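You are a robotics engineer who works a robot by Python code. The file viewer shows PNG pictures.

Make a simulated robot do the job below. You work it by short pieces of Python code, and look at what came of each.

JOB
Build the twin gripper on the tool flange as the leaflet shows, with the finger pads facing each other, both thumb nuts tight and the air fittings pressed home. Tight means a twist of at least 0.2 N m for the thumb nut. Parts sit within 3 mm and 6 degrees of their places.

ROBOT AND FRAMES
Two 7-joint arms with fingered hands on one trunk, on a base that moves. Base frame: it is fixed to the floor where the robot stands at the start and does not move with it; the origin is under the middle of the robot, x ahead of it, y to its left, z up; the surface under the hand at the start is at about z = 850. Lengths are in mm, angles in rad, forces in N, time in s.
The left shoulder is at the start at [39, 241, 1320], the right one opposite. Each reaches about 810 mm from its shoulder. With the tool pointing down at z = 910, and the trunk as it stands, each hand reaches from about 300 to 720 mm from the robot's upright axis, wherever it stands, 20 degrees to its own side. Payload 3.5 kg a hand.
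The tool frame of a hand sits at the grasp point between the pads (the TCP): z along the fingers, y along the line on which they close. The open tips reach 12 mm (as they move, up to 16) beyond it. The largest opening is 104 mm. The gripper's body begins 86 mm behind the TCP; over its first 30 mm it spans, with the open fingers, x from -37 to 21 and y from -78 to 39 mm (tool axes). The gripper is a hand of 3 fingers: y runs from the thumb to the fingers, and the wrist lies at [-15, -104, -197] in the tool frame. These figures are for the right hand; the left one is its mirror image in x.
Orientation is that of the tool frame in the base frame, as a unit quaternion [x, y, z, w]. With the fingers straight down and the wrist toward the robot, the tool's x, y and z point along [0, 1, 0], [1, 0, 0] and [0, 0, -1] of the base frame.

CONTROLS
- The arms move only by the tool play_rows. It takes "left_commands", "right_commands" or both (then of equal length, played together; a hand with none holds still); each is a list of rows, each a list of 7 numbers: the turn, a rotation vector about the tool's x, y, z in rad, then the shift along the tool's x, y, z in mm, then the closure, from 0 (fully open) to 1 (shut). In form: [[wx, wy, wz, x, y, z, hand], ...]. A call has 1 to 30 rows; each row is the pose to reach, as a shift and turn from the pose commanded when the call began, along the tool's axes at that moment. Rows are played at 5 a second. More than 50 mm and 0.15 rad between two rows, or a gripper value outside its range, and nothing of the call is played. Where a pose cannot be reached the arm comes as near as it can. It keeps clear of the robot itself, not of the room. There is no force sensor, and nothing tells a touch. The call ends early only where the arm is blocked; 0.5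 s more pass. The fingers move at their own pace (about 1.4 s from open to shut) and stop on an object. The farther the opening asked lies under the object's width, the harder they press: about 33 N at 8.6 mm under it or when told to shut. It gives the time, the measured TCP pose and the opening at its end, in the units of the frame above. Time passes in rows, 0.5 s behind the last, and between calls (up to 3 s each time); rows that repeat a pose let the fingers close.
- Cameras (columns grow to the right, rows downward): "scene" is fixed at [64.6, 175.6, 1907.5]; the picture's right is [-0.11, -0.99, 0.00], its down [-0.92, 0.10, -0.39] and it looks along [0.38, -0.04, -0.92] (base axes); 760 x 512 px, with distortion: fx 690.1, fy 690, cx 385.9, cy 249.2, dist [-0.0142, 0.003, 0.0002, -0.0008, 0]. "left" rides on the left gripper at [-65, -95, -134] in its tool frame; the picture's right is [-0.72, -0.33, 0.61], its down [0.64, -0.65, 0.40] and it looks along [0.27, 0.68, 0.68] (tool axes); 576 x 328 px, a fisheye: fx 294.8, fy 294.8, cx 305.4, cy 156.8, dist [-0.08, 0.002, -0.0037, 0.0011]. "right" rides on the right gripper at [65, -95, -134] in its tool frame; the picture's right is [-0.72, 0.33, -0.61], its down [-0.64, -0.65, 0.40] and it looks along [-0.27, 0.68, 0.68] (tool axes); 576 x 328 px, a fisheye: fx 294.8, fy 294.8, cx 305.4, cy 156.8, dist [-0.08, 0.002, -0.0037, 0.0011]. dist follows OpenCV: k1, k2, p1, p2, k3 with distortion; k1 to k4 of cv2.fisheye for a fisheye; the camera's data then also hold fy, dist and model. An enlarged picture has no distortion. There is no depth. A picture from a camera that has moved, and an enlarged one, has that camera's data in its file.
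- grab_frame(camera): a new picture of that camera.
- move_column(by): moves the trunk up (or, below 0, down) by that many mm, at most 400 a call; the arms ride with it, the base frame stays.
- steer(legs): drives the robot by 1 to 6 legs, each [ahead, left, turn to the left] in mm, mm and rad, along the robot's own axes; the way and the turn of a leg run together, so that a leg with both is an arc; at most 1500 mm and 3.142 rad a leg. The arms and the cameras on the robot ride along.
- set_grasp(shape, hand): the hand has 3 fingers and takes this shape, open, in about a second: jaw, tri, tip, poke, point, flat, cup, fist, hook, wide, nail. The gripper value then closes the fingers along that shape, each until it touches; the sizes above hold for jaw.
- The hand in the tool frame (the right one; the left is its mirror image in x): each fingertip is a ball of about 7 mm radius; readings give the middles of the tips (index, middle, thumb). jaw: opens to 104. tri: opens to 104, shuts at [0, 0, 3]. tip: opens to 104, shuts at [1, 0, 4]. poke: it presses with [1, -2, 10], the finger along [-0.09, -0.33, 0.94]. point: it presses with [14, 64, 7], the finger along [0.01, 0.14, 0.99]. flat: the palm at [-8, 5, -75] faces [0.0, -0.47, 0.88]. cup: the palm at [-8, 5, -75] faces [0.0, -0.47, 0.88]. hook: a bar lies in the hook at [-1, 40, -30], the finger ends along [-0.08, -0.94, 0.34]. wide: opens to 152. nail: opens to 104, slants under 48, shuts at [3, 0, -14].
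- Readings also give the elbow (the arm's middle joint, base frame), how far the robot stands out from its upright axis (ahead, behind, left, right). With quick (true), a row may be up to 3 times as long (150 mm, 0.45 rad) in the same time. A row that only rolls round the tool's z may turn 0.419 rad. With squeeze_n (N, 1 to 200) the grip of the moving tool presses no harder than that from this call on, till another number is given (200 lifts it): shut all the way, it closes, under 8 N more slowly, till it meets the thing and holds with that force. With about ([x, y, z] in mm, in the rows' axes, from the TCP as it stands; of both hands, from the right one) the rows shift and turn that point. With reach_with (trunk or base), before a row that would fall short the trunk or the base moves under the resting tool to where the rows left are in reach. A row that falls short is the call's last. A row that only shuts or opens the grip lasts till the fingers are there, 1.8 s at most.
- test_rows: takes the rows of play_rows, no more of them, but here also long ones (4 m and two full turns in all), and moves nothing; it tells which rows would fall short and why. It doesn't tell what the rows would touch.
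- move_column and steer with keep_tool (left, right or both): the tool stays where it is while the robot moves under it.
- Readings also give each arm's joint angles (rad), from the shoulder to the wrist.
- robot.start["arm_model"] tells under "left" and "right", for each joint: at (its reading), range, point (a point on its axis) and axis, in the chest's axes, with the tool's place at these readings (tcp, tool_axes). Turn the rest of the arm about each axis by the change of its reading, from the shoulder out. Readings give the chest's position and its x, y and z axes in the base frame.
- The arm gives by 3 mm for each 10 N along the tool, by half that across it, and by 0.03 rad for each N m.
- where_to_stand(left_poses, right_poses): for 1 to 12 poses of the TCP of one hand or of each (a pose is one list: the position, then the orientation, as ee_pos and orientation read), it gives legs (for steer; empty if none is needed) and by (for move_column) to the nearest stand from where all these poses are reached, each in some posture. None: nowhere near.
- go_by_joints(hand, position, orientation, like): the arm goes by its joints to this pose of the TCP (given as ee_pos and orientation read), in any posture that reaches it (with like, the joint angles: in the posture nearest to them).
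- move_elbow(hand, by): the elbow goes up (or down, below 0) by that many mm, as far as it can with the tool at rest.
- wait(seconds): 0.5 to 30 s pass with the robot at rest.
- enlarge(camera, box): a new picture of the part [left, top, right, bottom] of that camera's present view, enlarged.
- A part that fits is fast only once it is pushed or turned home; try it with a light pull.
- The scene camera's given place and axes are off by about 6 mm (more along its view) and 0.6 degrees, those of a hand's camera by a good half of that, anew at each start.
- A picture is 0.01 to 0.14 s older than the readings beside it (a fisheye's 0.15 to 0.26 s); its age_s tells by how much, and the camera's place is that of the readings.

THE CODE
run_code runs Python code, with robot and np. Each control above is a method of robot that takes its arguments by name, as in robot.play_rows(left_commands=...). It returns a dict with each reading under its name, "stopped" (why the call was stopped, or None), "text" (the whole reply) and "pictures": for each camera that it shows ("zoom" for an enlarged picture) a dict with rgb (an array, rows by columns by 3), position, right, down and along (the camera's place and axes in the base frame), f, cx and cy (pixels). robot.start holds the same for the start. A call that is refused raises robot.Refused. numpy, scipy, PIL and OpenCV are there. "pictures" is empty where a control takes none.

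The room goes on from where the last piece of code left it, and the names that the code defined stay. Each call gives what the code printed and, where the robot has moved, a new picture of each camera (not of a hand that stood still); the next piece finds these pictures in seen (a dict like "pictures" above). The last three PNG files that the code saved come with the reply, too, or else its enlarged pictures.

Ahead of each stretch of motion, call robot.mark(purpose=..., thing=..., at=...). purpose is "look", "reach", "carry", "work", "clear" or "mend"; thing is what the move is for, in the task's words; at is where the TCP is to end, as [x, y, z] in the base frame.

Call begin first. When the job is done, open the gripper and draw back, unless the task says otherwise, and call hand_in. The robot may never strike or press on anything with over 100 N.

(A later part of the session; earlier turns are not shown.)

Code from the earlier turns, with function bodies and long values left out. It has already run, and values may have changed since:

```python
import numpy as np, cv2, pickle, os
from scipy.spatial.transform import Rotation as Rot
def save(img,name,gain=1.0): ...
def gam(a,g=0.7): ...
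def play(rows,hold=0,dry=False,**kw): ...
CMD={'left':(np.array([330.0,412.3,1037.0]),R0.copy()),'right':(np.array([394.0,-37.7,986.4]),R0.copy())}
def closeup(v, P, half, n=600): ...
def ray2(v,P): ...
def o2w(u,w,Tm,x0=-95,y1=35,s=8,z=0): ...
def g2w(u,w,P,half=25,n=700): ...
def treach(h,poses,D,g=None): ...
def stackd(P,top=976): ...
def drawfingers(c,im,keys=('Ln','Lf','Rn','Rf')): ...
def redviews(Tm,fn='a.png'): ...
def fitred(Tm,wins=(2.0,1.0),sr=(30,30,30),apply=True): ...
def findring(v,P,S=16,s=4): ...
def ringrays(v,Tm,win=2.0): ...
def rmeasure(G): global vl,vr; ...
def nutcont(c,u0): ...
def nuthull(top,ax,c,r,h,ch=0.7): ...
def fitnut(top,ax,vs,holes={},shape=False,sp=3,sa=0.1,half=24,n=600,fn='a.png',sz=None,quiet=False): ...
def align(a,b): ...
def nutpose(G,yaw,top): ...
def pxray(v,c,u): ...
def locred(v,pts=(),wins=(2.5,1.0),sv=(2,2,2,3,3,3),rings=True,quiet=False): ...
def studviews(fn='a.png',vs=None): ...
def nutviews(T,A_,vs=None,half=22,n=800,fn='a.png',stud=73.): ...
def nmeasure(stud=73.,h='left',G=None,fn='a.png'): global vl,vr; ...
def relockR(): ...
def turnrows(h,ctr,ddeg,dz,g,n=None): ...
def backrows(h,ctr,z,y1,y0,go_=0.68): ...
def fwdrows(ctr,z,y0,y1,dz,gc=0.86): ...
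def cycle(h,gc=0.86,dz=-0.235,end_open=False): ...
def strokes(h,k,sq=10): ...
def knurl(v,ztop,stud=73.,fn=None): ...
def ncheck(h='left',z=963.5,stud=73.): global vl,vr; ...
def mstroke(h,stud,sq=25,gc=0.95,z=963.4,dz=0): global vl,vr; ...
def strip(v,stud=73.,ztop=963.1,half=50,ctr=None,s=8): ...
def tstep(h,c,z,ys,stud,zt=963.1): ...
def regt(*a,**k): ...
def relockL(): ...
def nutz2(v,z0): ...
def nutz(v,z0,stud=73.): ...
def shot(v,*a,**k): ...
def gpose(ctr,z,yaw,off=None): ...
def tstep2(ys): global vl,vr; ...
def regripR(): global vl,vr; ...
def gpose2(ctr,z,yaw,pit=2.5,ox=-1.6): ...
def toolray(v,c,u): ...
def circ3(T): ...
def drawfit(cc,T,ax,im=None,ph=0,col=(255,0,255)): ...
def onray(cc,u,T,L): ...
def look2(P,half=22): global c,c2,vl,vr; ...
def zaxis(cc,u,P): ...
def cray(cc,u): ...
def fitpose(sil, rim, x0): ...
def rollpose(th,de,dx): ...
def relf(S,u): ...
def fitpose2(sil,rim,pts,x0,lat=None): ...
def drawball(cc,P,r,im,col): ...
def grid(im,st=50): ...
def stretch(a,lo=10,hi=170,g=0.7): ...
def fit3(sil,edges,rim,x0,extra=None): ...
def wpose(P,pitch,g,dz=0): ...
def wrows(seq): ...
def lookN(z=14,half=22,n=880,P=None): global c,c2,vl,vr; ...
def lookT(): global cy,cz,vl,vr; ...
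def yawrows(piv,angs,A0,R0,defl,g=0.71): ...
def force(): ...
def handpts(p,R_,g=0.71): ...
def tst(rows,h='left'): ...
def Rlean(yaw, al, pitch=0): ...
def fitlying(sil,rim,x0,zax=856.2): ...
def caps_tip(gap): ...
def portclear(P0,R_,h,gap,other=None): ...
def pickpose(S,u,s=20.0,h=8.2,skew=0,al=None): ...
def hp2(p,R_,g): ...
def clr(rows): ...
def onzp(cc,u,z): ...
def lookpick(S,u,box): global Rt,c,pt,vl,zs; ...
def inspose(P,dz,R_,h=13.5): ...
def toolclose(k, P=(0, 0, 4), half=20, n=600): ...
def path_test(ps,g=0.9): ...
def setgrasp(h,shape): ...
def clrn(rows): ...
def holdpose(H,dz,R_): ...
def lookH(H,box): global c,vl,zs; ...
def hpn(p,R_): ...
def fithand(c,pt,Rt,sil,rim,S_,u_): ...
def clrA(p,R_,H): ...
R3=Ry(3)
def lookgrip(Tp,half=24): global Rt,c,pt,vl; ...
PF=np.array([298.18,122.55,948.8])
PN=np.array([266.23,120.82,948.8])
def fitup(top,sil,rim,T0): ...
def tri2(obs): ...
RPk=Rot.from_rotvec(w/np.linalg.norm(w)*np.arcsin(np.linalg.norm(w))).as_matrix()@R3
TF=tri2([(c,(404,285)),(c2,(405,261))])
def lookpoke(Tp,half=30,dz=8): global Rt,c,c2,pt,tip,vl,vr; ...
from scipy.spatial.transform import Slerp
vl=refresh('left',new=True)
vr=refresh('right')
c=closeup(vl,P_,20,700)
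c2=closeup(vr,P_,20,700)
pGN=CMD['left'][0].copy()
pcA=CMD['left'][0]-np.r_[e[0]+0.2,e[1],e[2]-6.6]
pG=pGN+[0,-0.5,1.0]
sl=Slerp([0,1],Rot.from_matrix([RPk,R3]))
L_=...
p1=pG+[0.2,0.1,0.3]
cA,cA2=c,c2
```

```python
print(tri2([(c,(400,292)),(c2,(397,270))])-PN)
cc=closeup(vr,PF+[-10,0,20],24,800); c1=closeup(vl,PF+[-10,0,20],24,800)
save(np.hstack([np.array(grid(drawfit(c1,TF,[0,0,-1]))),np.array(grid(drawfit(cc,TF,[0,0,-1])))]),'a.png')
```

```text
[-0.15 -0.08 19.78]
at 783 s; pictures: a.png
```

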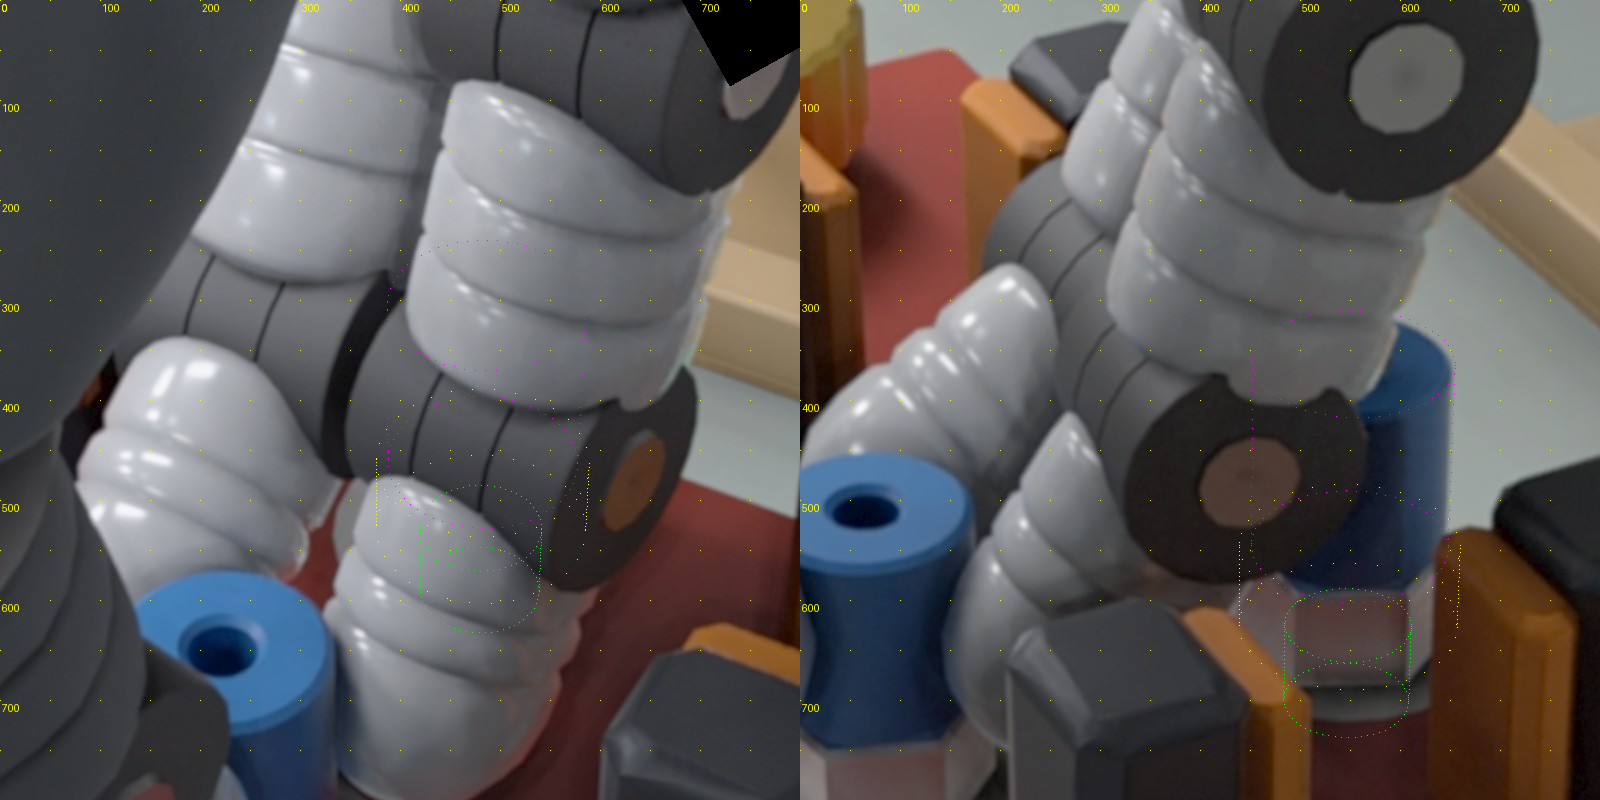

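```python
pGN=CMD['left'][0].copy(); TN=PN+[-0.15,-0.08,19.85]
r=play({'left':[(pGN,R3,0.87)]},squeeze_n=7)
pcB=np.array([258.4,123.15,979.4])
sl=Slerp([0,1],Rot.from_matrix([R3,RPk]))
pa=pGN+[0,0,21]; pb=np.r_[pcB[:2],1000.]
L_=[(pGN+[0,0,4],R3,0.87),(pGN+[0,0,12],R3,0.87),(pa,R3,0.87)]+[(pa*(1-k)+pb*k,sl(k2).as_matrix(),0.87) for k,k2 in ((0.4,0.25),(0.7,0.55),(0.9,0.85),(1,1))]
r=play({'left':L_})
look2((PN+PF)/2+[0,0,11],32)
```

```text
t=784.0 left pos [264.2 120.2 964.9] err [ 5.7  -0.5  -2.02] rot err mrad [ 1.6  -7.03 -7.11] yaw 3.0 gap 12.6 
   tips [[-9.0, 13.3, 3.6], [8.6, 10.5, 1.4], [-0.5, -12.8, 3.9]] elbow [64.1, 369.3, 1051.8] q [1.068, 0.419, -1.002, 1.991, 0.466, -1.798, 1.126] chest [-196.7, 30.2, 1209.5]
t=785.9 left pos [263.3 122.2 998.7] err [ 4.9  -0.95 -1.3 ] rot err mrad [ 3.87  0.55 -2.87] yaw 3.9 gap 14.4 
   tips [[-9.0, 14.3, 4.6], [9.0, 14.8, 4.2], [-0.9, -14.0, 2.9]] elbow [45.3, 399.4, 1042.6] q [1.005, 0.527, -1.066, 2.231, 0.159, -1.693, 1.248] chest [-196.3, 30.1, 1210.0]
L469 e [ 0.21 -0.32  0.66 -0.2   0.07  0.6 ] tcp-cmd [ 4.21 -0.25 -1.94] rings [0.53, 0.73] long1:13:0.05 short1:7:0.00 long-1:40:-0.05 short-1:7:0.00 pts [0.06]
R470 e [ 0.31 -0.15  0.47 -1.42 -0.87 -0.14] tcp-cmd [ 3.71 -0.3   0.21] rings [0.28, 0.51] long1:16:-0.05 short1:16:0.00 long-1:40:0.13 short-1:6:-0.10 pts []
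at 786 s; pictures: scene, left, a.png
```

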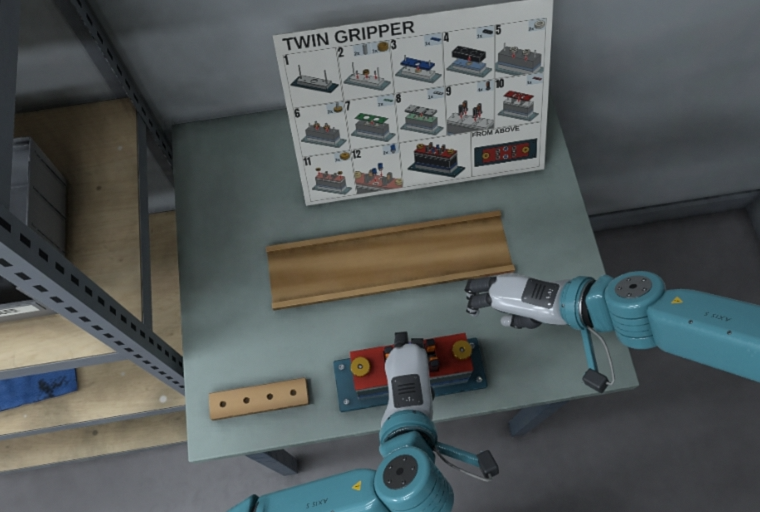

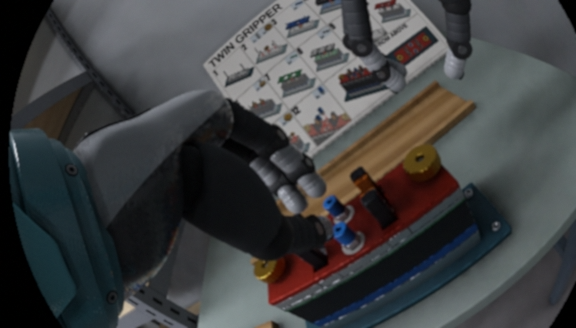

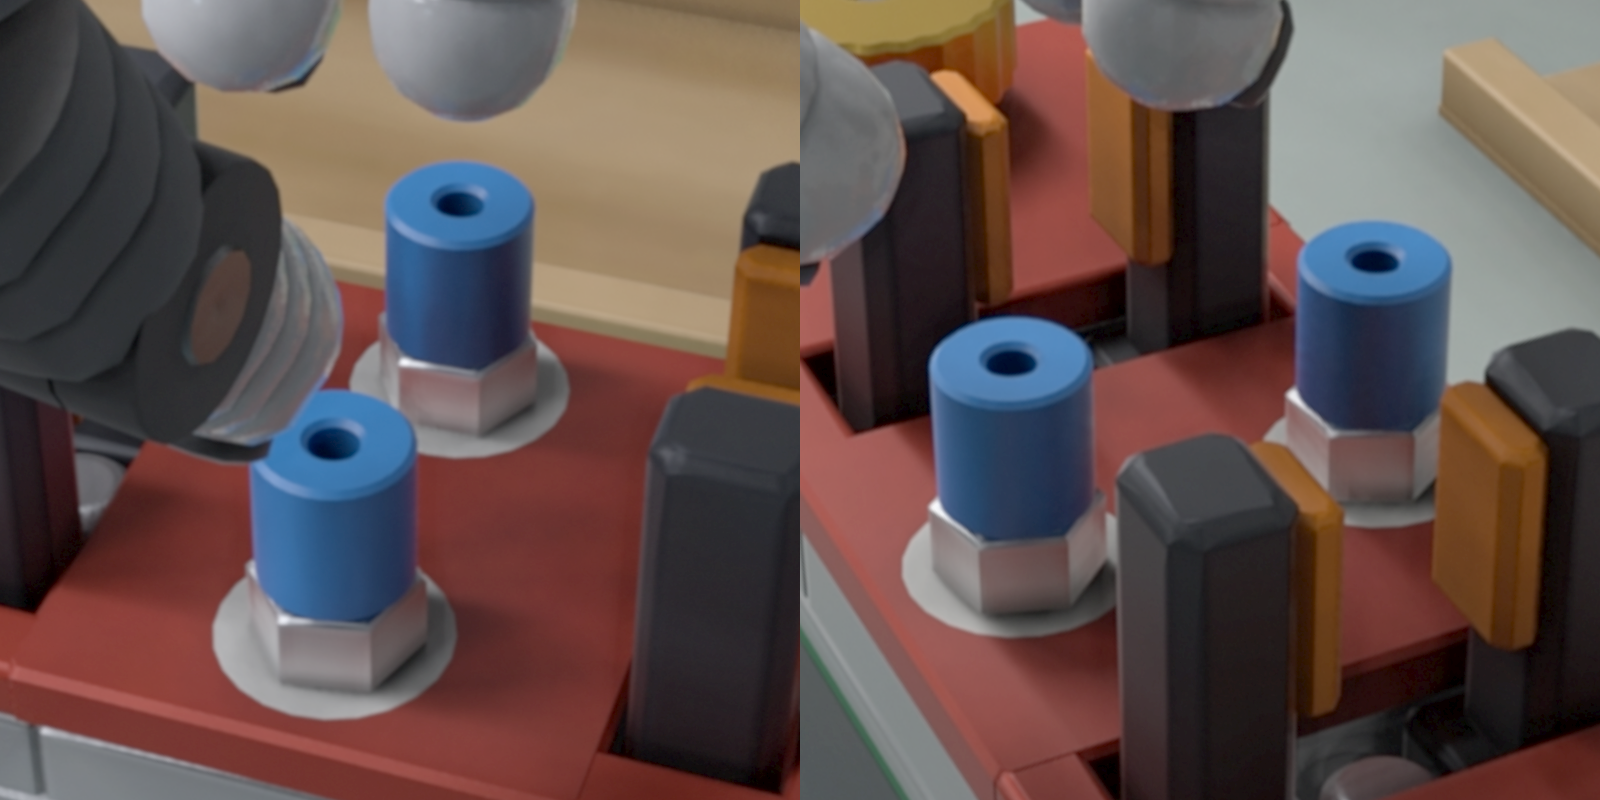

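```python
TN=tri2([(c,(333,438)),(c2,(209,357))]); TF2=tri2([(c,(459,199)),(c2,(574,256))]); print(TN-PN,TF2-PF,TF-PF)
setgrasp('left','poke')
r=play({'left':[(np.r_[pcB[:2],z_],RPk,0.0) for z_ in (999,996,991.5,987,983.5,982.5)]},squeeze_n=200)
lookpoke(TN,24,2)
```

```text
[-0.44 -0.37 20.28] [-0.36  0.13 20.14] [ 0.29 -0.05 19.97]
None [[-1.9, 7.6, 5.3], [9.3, -3.8, -42.1], [-11.1, 1.6, -39.0]] 0.0
t=789.1 left pos [263.3 123.5 980.4] err [ 4.9   0.35 -2.1 ] rot err mrad [ 3.87  0.55 -2.87] yaw 3.9 gap 0.0 
   tips [[-2.3, 0.5, 2.6], [9.3, -4.1, -47.1], [-6.0, -2.9, -41.4]] elbow [36.9, 403.6, 1035.0] q [0.967, 0.539, -1.087, 2.215, 0.117, -1.651, 1.262] chest [-196.2, 30.1, 1210.0]
L472 e [-0.61 -1.95  0.82 -0.28  0.68  0.16] tcp-cmd [ 4.35  0.24 -2.17] rings [0.54, 0.72] long1:10:0.05 short1:8:-0.05 long-1:40:-0.05 short-1:5:0.00 pts [0.08]
tip-top [-1.62  0.5   9.17] force [-5.  5. -2.]
at 789 s; pictures: scene, left, a.png
```

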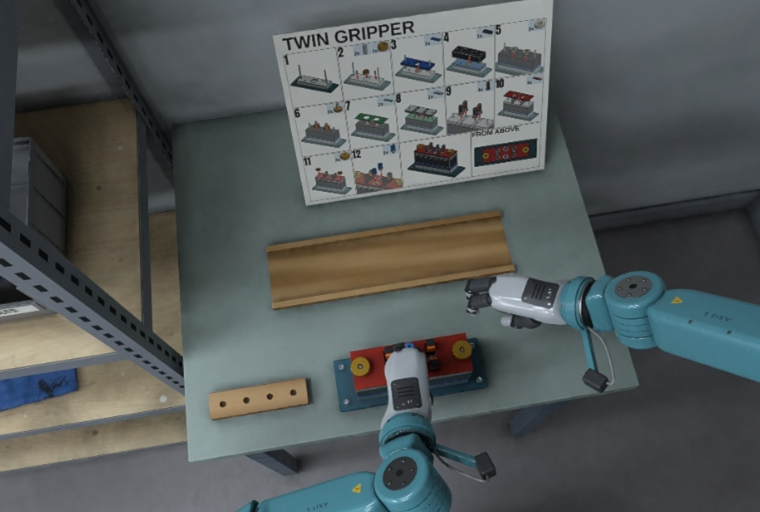

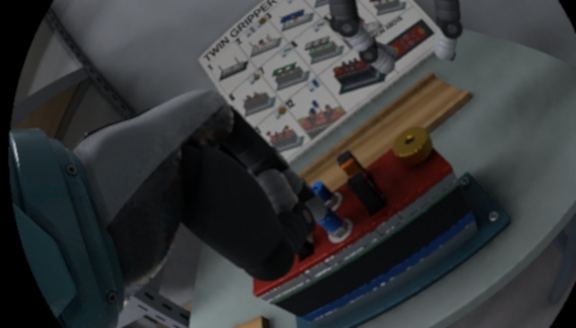

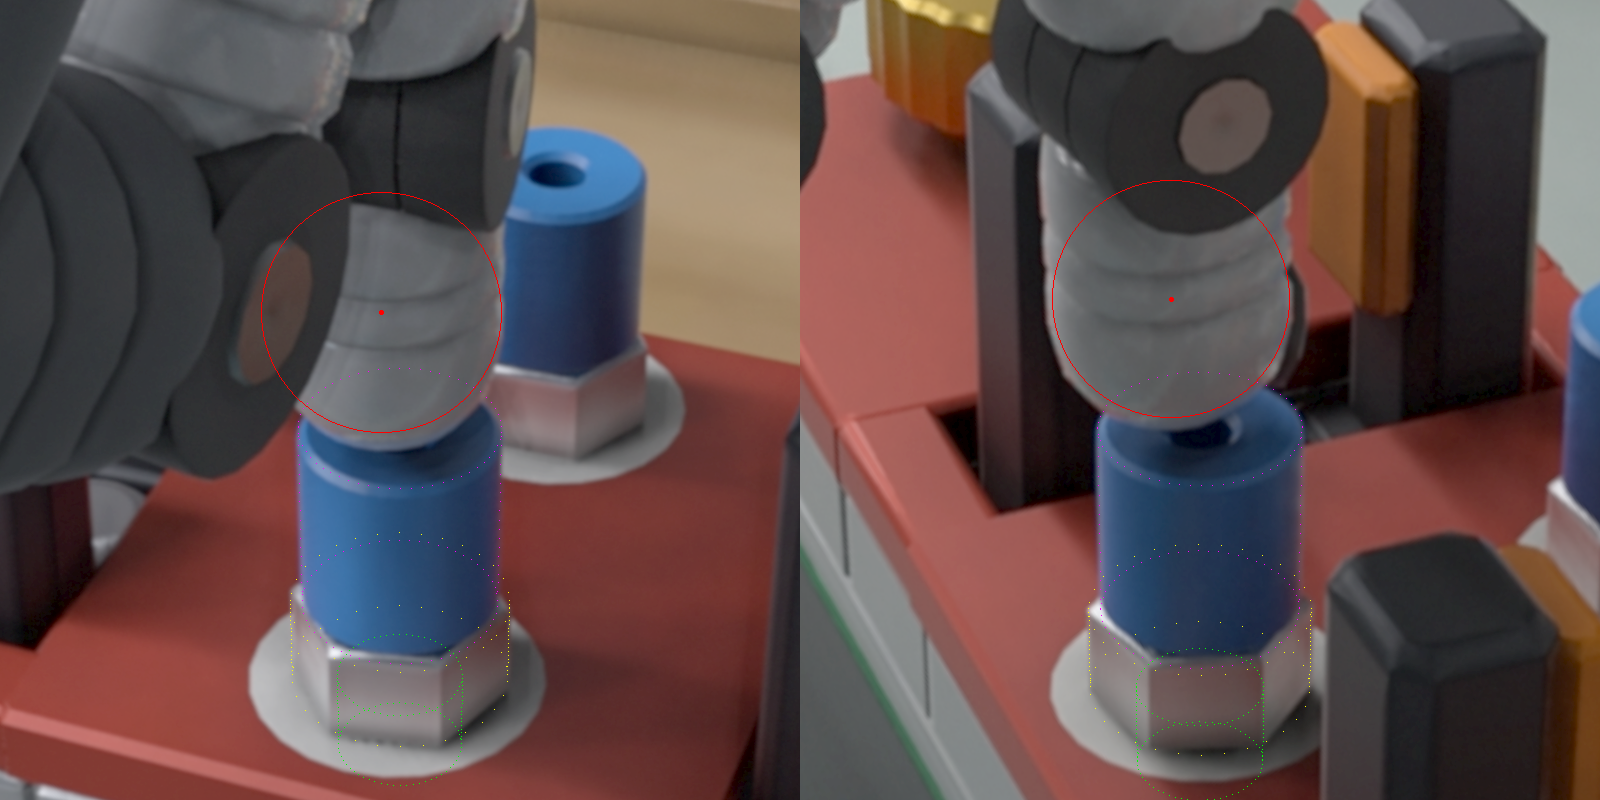

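```python
tv=tri2([(c,(381,329)),(c2,(369,312))]); e=tv-TN; print(e)
robot.mark(purpose='work',thing='press air fitting A home in the near port',at=[265,123,976])
pcA=CMD['left'][0]-np.r_[e[0]-0.3,e[1],e[2]-6.6]
p1=CMD['left'][0]
r=play({'left':[(np.r_[pcA[:2],p1[2]+0.3],RPk,0.0),(pcA+[0,0,-0.5],RPk,0.0),(pcA+[0.1,-0.1,-2.2],RPk,0.0),(pcA+[0.3,-0.15,-3.7],RPk,0.0)]})
lookpoke(TN,24,2)
```

```text
[-1.81  0.44  8.26]
t=790.1 left pos [265.5 122.8 977.8] err [4.69 0.24 0.66] rot err mrad [ 4.01 -5.02 -2.64] yaw 3.9 gap 0.0 
   tips [[-2.3, 0.5, 2.6], [9.3, -4.1, -47.1], [-6.0, -2.9, -41.4]] elbow [37.0, 402.2, 1037.1] q [0.963, 0.534, -1.091, 2.201, 0.106, -1.639, 1.262] chest [-196.5, 30.1, 1210.0]
L474 e [-0.87  0.35  0.84  0.45  1.22  0.53] tcp-cmd [ 4.38 -0.48  0.78] rings [0.47, 0.73] long1:10:0.08 short1:8:-0.07 long-1:40:-0.02 short-1:6:-0.05 pts [0.09]
tip-top [ 0.82 -0.81  6.77] force [-3.  4.  8.]
at 790 s; pictures: scene, a.png
```

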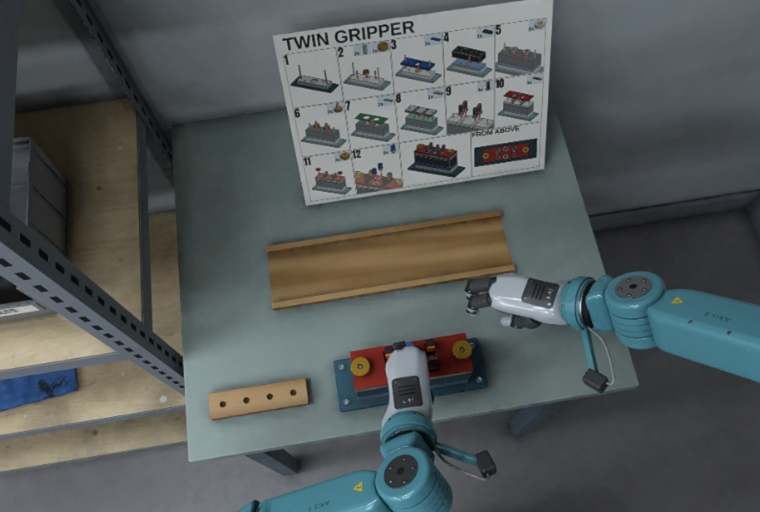

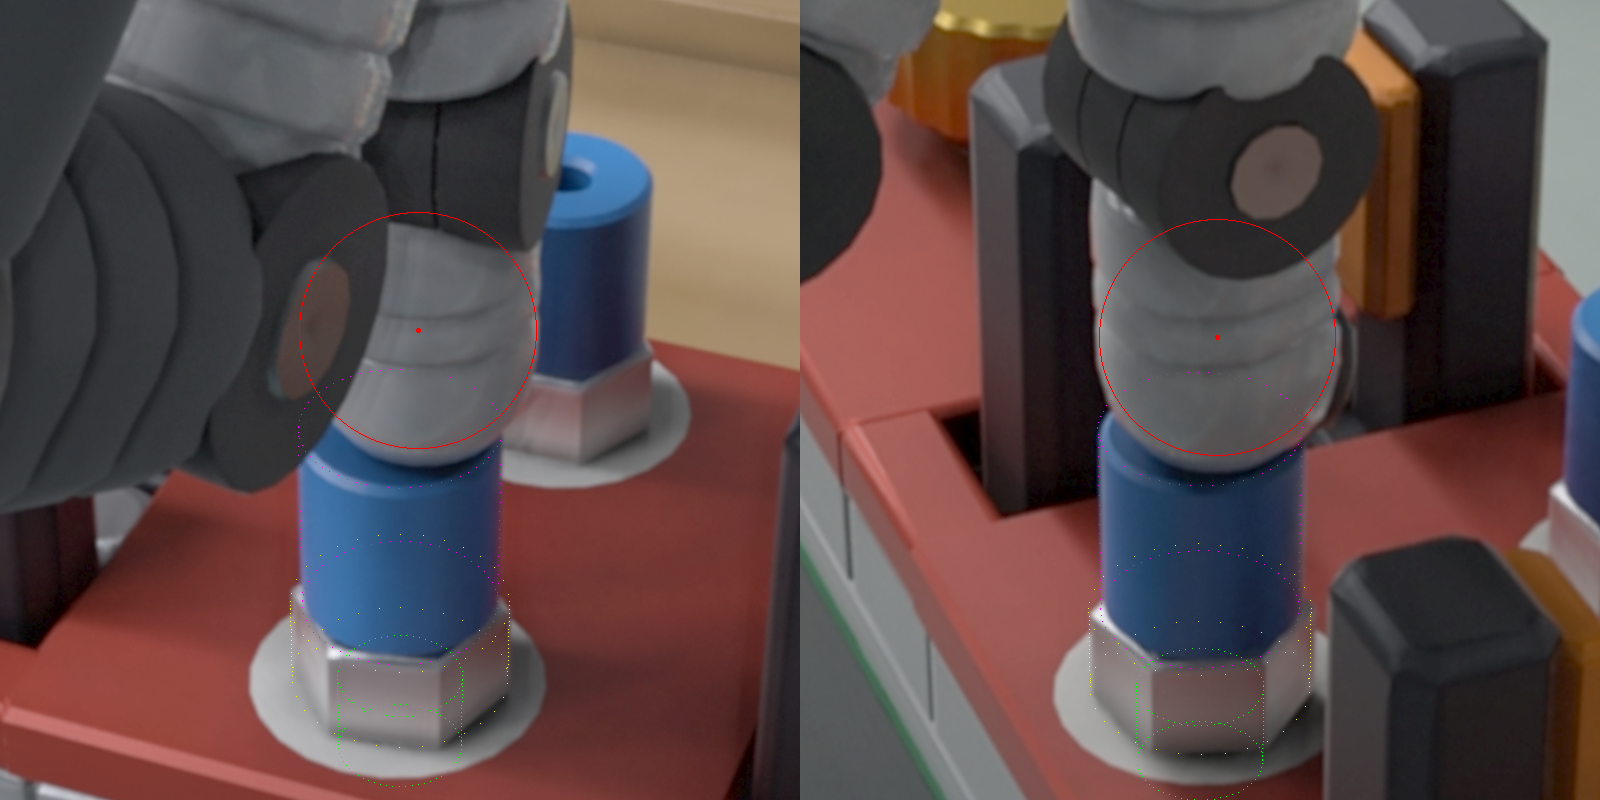

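```python
p1=CMD['left'][0]
r=play({'left':[(p1+np.array([-0.3,-0.2,-11.5])*k,RPk,0.0) for k in (0.17,0.34,0.5,0.66,0.82,0.94,1.0,1.0,1.0,1.0)]})
lookpoke(TN,24,2)
```

```text
t=792.2 left pos [267.2 122.8 975.6] err [6.69 0.44 9.96] rot err mrad [ -2.59 -23.76  -3.  ] yaw 3.9 gap 0.0 
   tips [[-1.9, 1.1, 2.9], [9.3, -4.1, -47.1], [-6.0, -2.9, -41.4]] elbow [30.6, 402.4, 1032.0] q [0.948, 0.538, -1.096, 2.199, 0.077, -1.618, 1.269] chest [-198.1, 30.6, 1210.1]
L476 e [-0.63  0.53  1.19 -1.07 -0.19  1.22] tcp-cmd [ 5.5  -0.51  9.57] rings [0.48, 0.72] long1:10:0.05 short1:8:-0.05 long-1:40:-0.05 short-1:7:0.00 pts [0.05]
tip-top [ 2.34 -0.64  3.98] force [19.  3. 45.]
at 792 s; pictures: scene, a.png
```

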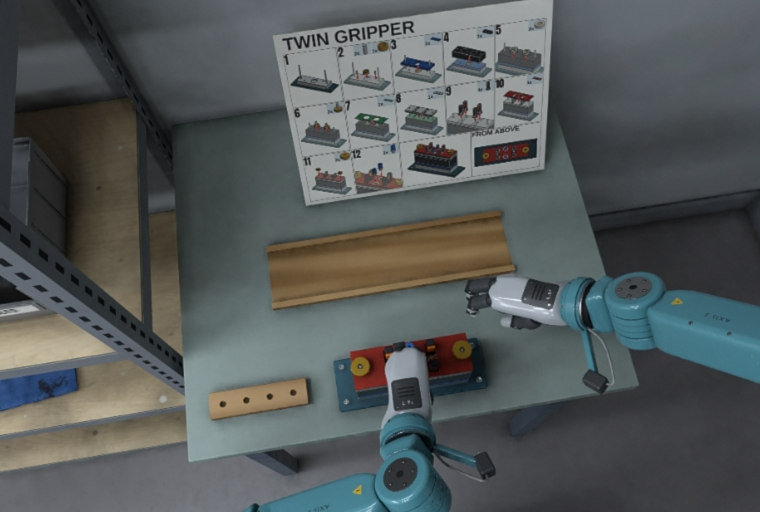

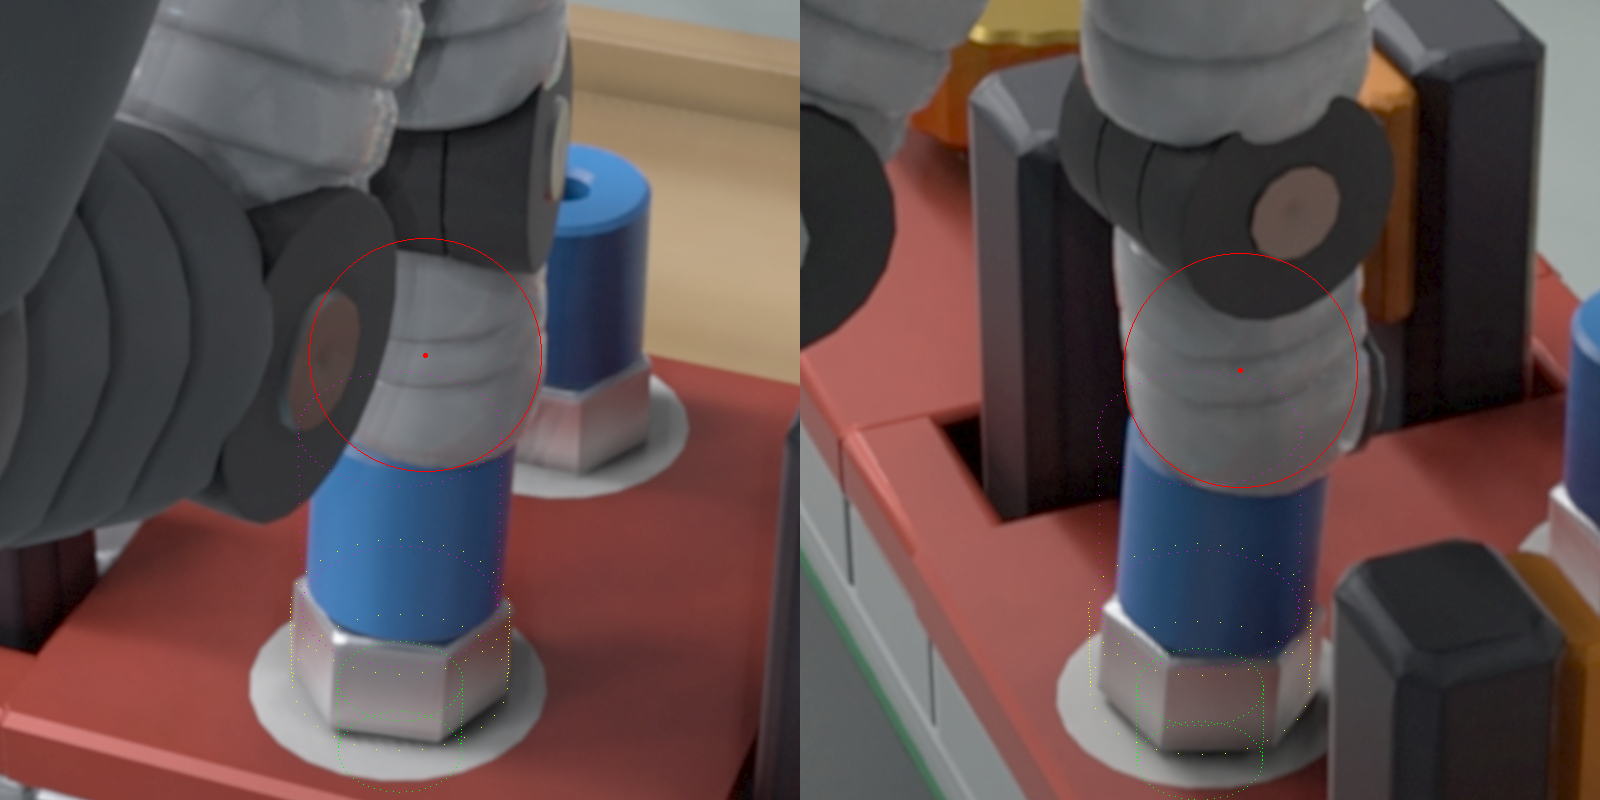

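```python
robot.mark(purpose='mend',thing='air fitting A tilted under the push: right it and press with less force',at=[265,123,977])
p1=CMD['left'][0]
r=play({'left':[(p1+np.array([-1.2,0.7,5.5])*k,RPk,0.0) for k in (0.4,0.8,1.0)]})
lookpoke(TN,24,2)
```

```text
t=793.1 left pos [265.4 122.6 974.9] err [ 6.09 -0.46  3.76] rot err mrad [ -1.64 -13.69  -1.81] yaw 3.9 gap 0.0 
   tips [[-1.9, 1.1, 2.9], [9.3, -4.1, -47.1], [-6.0, -2.9, -41.4]] elbow [34.6, 402.9, 1034.7] q [0.949, 0.539, -1.093, 2.204, 0.087, -1.625, 1.265] chest [-196.9, 30.0, 1209.8]
L478 e [ 0.03 -0.62  1.36 -1.01 -0.65  0.44] tcp-cmd [ 5.84 -0.81  4.29] rings [0.53, 0.72] long1:10:0.00 short1:8:-0.05 long-1:40:-0.05 short-1:7:0.00 pts [0.05]
tip-top [ 1.45 -0.24  4.18] force [ 9. -2. 22.]
at 793 s; pictures: scene, a.png
```

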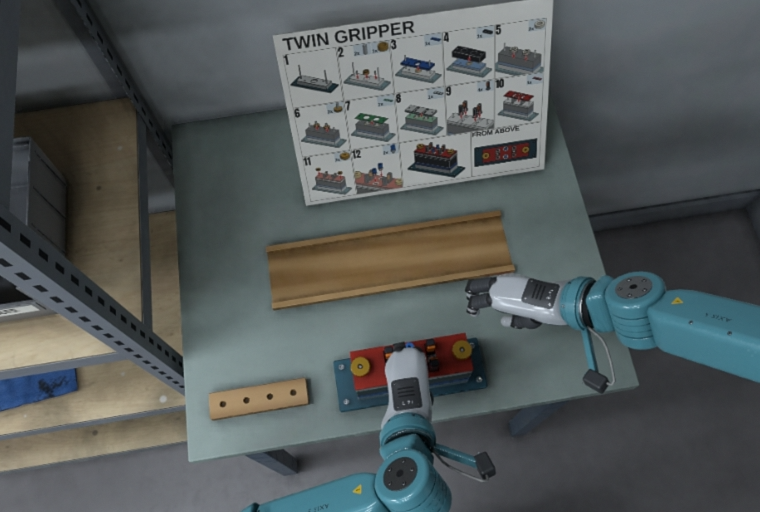

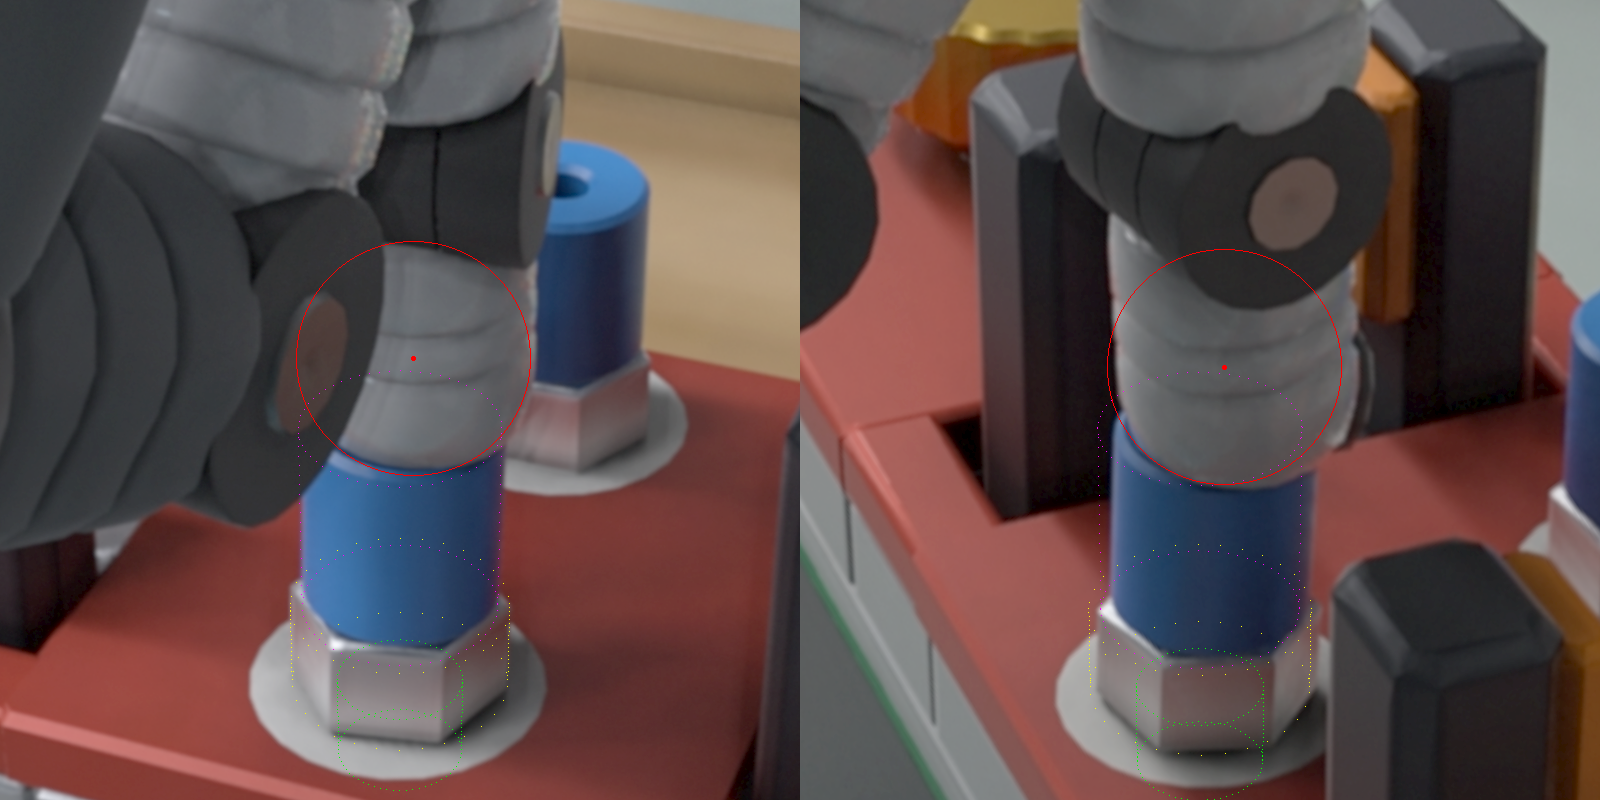

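```python
p1=CMD['left'][0]
r=play({'left':[(p1+np.array([-1.3,0.2,0])*k,RPk,0.0) for k in (0.6,1.0,1.0)]})
lookpoke(TN,24,2)
```

```text
t=793.8 left pos [265.2 122.9 975.7] err [ 7.19 -0.36  4.56] rot err mrad [ -1.64 -13.69  -1.81] yaw 3.9 gap 0.0 
   tips [[-1.9, 1.1, 2.9], [9.3, -4.1, -47.1], [-6.0, -2.9, -41.4]] elbow [34.6, 402.9, 1034.7] q [0.948, 0.539, -1.093, 2.208, 0.086, -1.628, 1.265] chest [-196.7, 30.0, 1209.8]
L480 e [ 0.39 -0.81  0.37 -1.04  0.17  0.51] tcp-cmd [ 6.28 -0.8   4.29] rings [0.49, 0.71] long1:10:0.05 short1:8:-0.05 long-1:40:-0.05 short-1:6:0.00 pts [0.05]
tip-top [ 0.6  -0.03  4.19] force [17. -1. 26.]
at 794 s; pictures: scene, a.png
```

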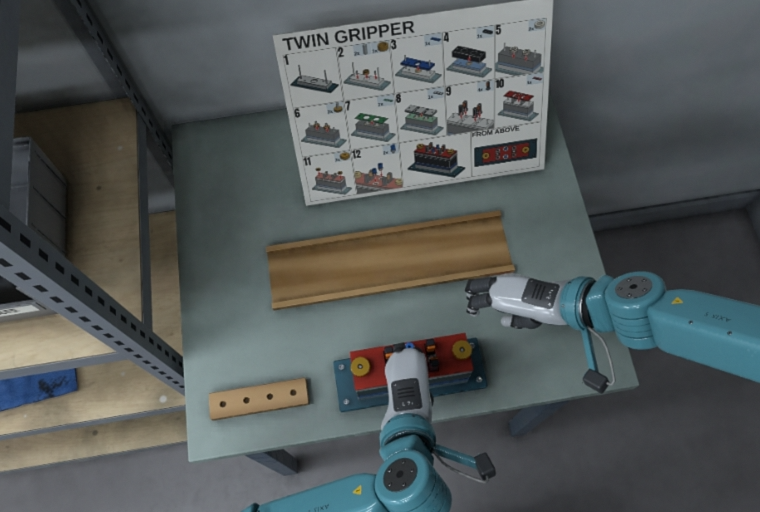

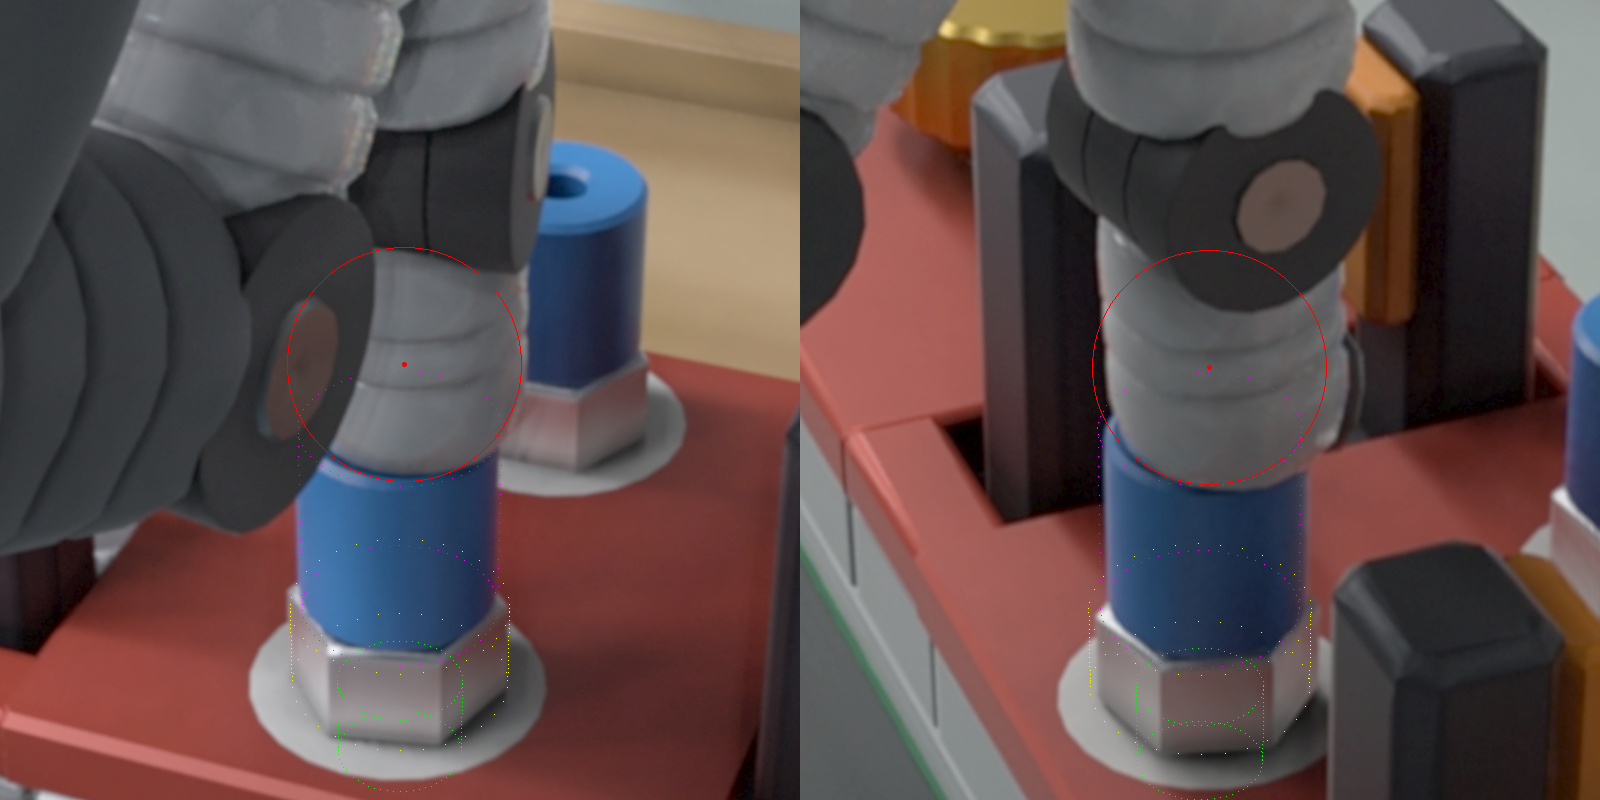

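```python
robot.mark(purpose='work',thing='press air fitting A home in the near port',at=[265,123,976])
p1=CMD['left'][0]
r=play({'left':[(p1+np.array([0,0,-2.5])*k,RPk,0.0) for k in (0.5,1.0,1.0)]})
cP,cP2=c,c2
lookpoke(TN,24,2)
```

```text
t=794.7 left pos [265.6 122.9 975.6] err [ 7.59 -0.36  6.96] rot err mrad [ -2.74 -18.21  -3.23] yaw 3.9 gap 0.0 
   tips [[-1.9, 1.1, 2.9], [9.3, -4.1, -47.1], [-6.0, -2.9, -41.4]] elbow [31.2, 403.8, 1033.1] q [0.946, 0.539, -1.093, 2.208, 0.08, -1.625, 1.267] chest [-196.9, 30.0, 1209.8]
L482 e [ 0.39 -0.49  0.68 -1.12  0.04  0.91] tcp-cmd [ 6.51 -0.82  6.73] rings [0.49, 0.71] long1:10:0.05 short1:8:-0.05 long-1:40:-0.05 short-1:6:0.00 pts [0.07]
tip-top [ 0.83 -0.05  4.14] force [22. -2. 35.]
at 795 s; pictures: scene, a.png
```

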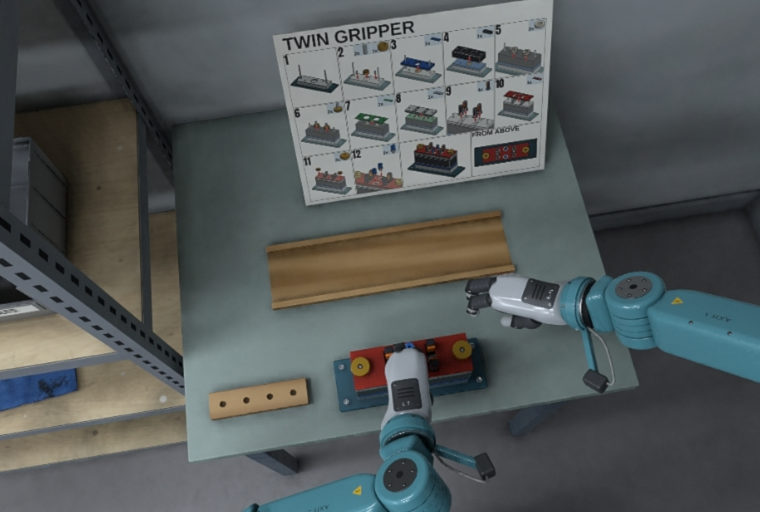

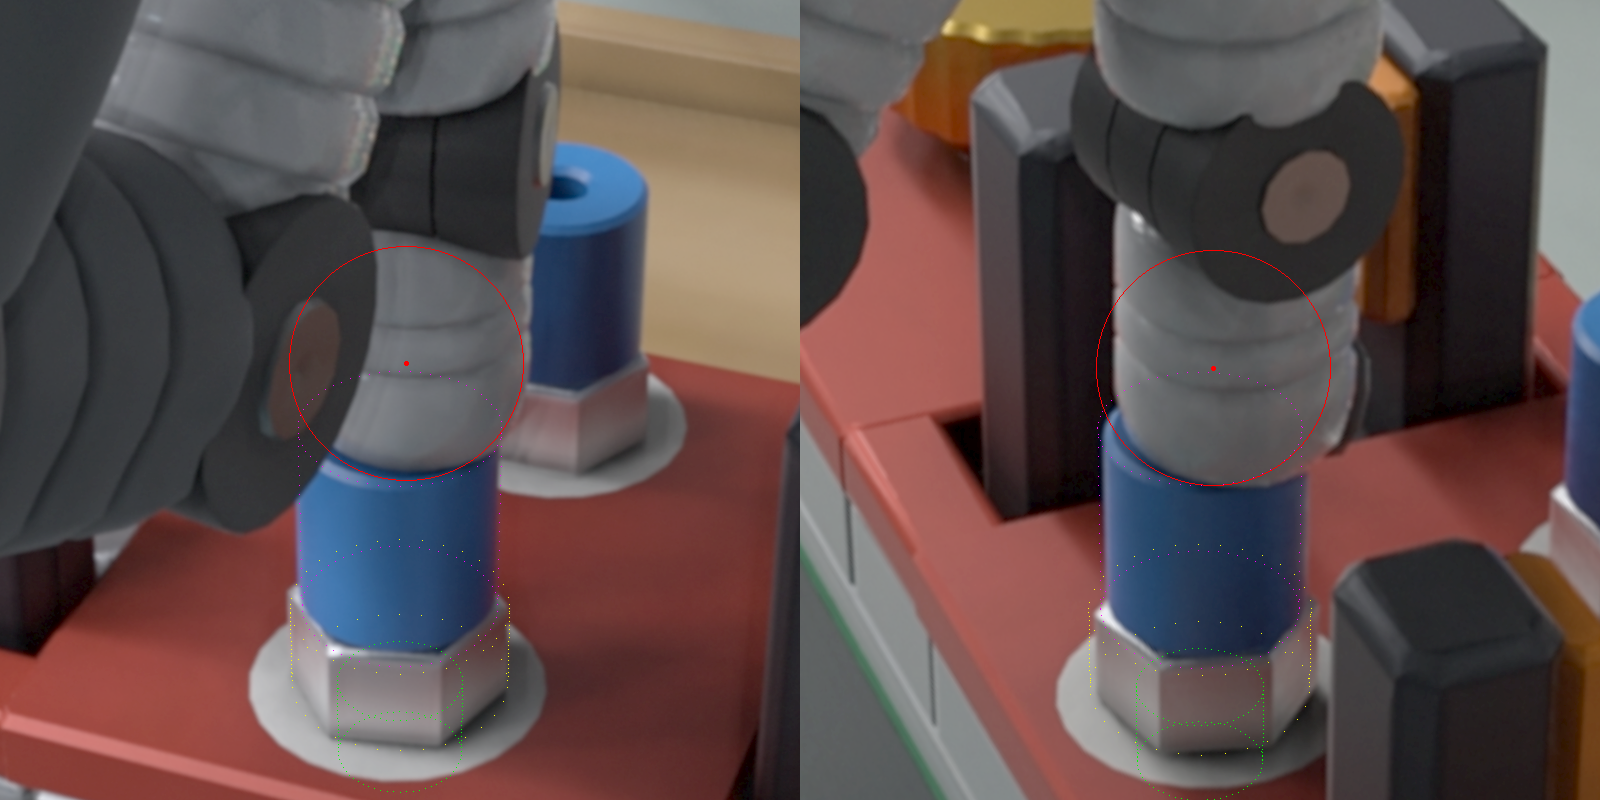

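```python
p1=CMD['left'][0]; print(p1,pcA)
r=play({'left':[(np.r_[p1[:2],z_],RPk,0.0) for z_ in (971.5,974.5,977.3)]})
lookpoke(TN,24,2)
```

```text
[258.01 123.26 968.64] [260.51 122.71 980.84]
t=795.5 left pos [265.4 123.2 976. ] err [ 7.39 -0.06 -1.3 ] rot err mrad [ 3.13 -6.56 -5.6 ] yaw 3.9 gap 0.0 
   tips [[-1.9, 1.1, 2.9], [9.3, -4.1, -47.1], [-6.0, -2.9, -41.4]] elbow [35.2, 401.1, 1031.7] q [0.949, 0.538, -1.087, 2.21, 0.094, -1.637, 1.26] chest [-196.0, 30.0, 1211.7]
L484 e [ 0.38 -0.89  0.39 -3.   -0.94  0.82] tcp-cmd [ 6.49 -0.62 -1.76] rings [0.47, 0.71] long1:10:0.00 short1:8:-0.05 long-1:40:-0.05 short-1:6:0.03 pts [0.06]
tip-top [0.8  0.16 4.27] force [12.  2.  4.]
at 796 s; pictures: scene, a.png
```

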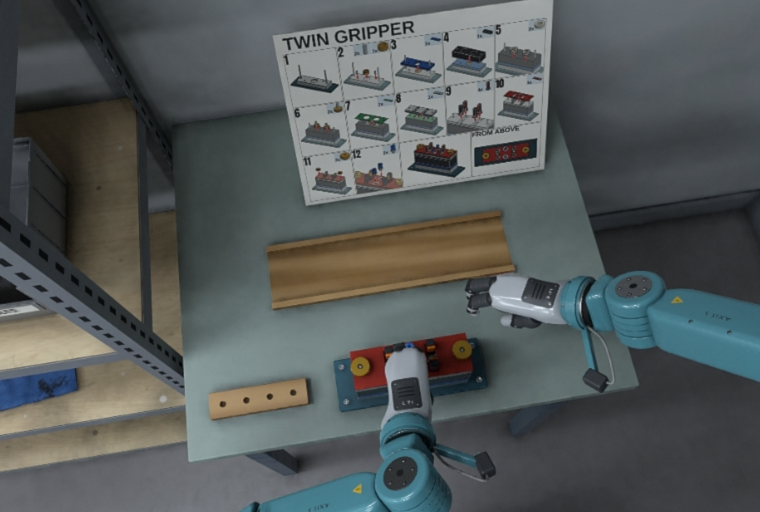

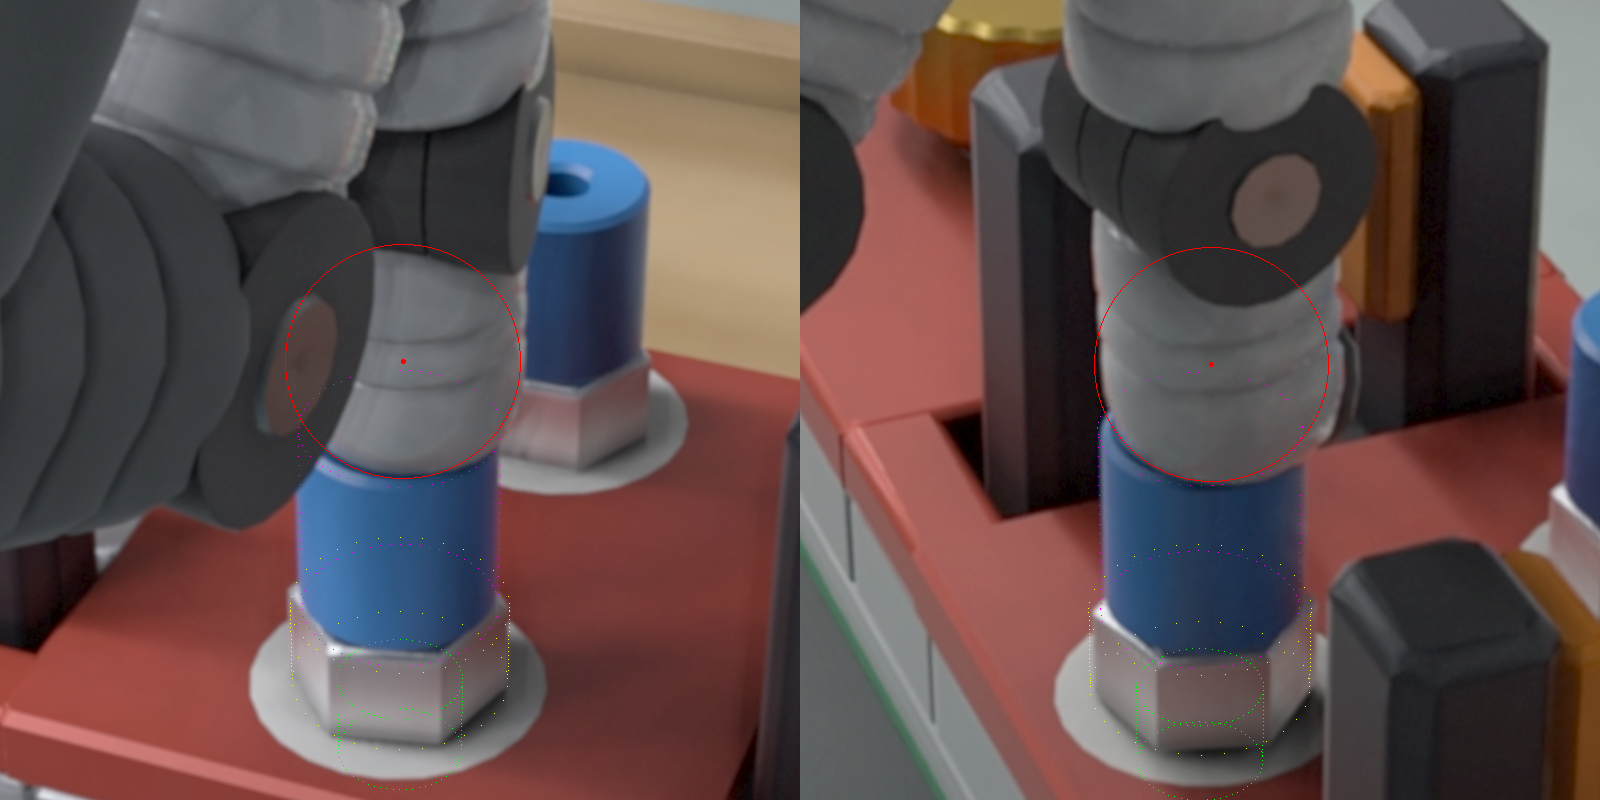

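```python
p1=CMD['left'][0]
r=play({'left':[(p1+np.array([-1.5,0.3,2.5])*k,RPk,0.0) for k in (0.5,1.0)]})
lookpoke(TN,24,2)
```

```text
t=796.6 left pos [261.6 123.9 976. ] err [ 5.09  0.34 -3.8 ] rot err mrad [ 3.06 -3.78 -5.72] yaw 3.9 gap 0.0 
   tips [[-2.4, -4.3, 1.0], [9.3, -4.1, -47.1], [-5.9, -4.0, -41.5]] elbow [32.6, 402.2, 1034.8] q [0.951, 0.538, -1.082, 2.218, 0.103, -1.649, 1.255] chest [-197.8, 29.4, 1211.2]
L486 e [ 1.06 -1.12  0.14 -2.57 -0.5   0.38] tcp-cmd [ 6.    0.05 -1.35] rings [0.48, 0.71] long1:10:0.00 short1:8:-0.05 long-1:40:-0.02 short-1:5:0.05 pts [0.08]
tip-top [-6.91  0.43  7.21] force [-5.  5. -8.]
at 797 s; pictures: scene, left, a.png
```

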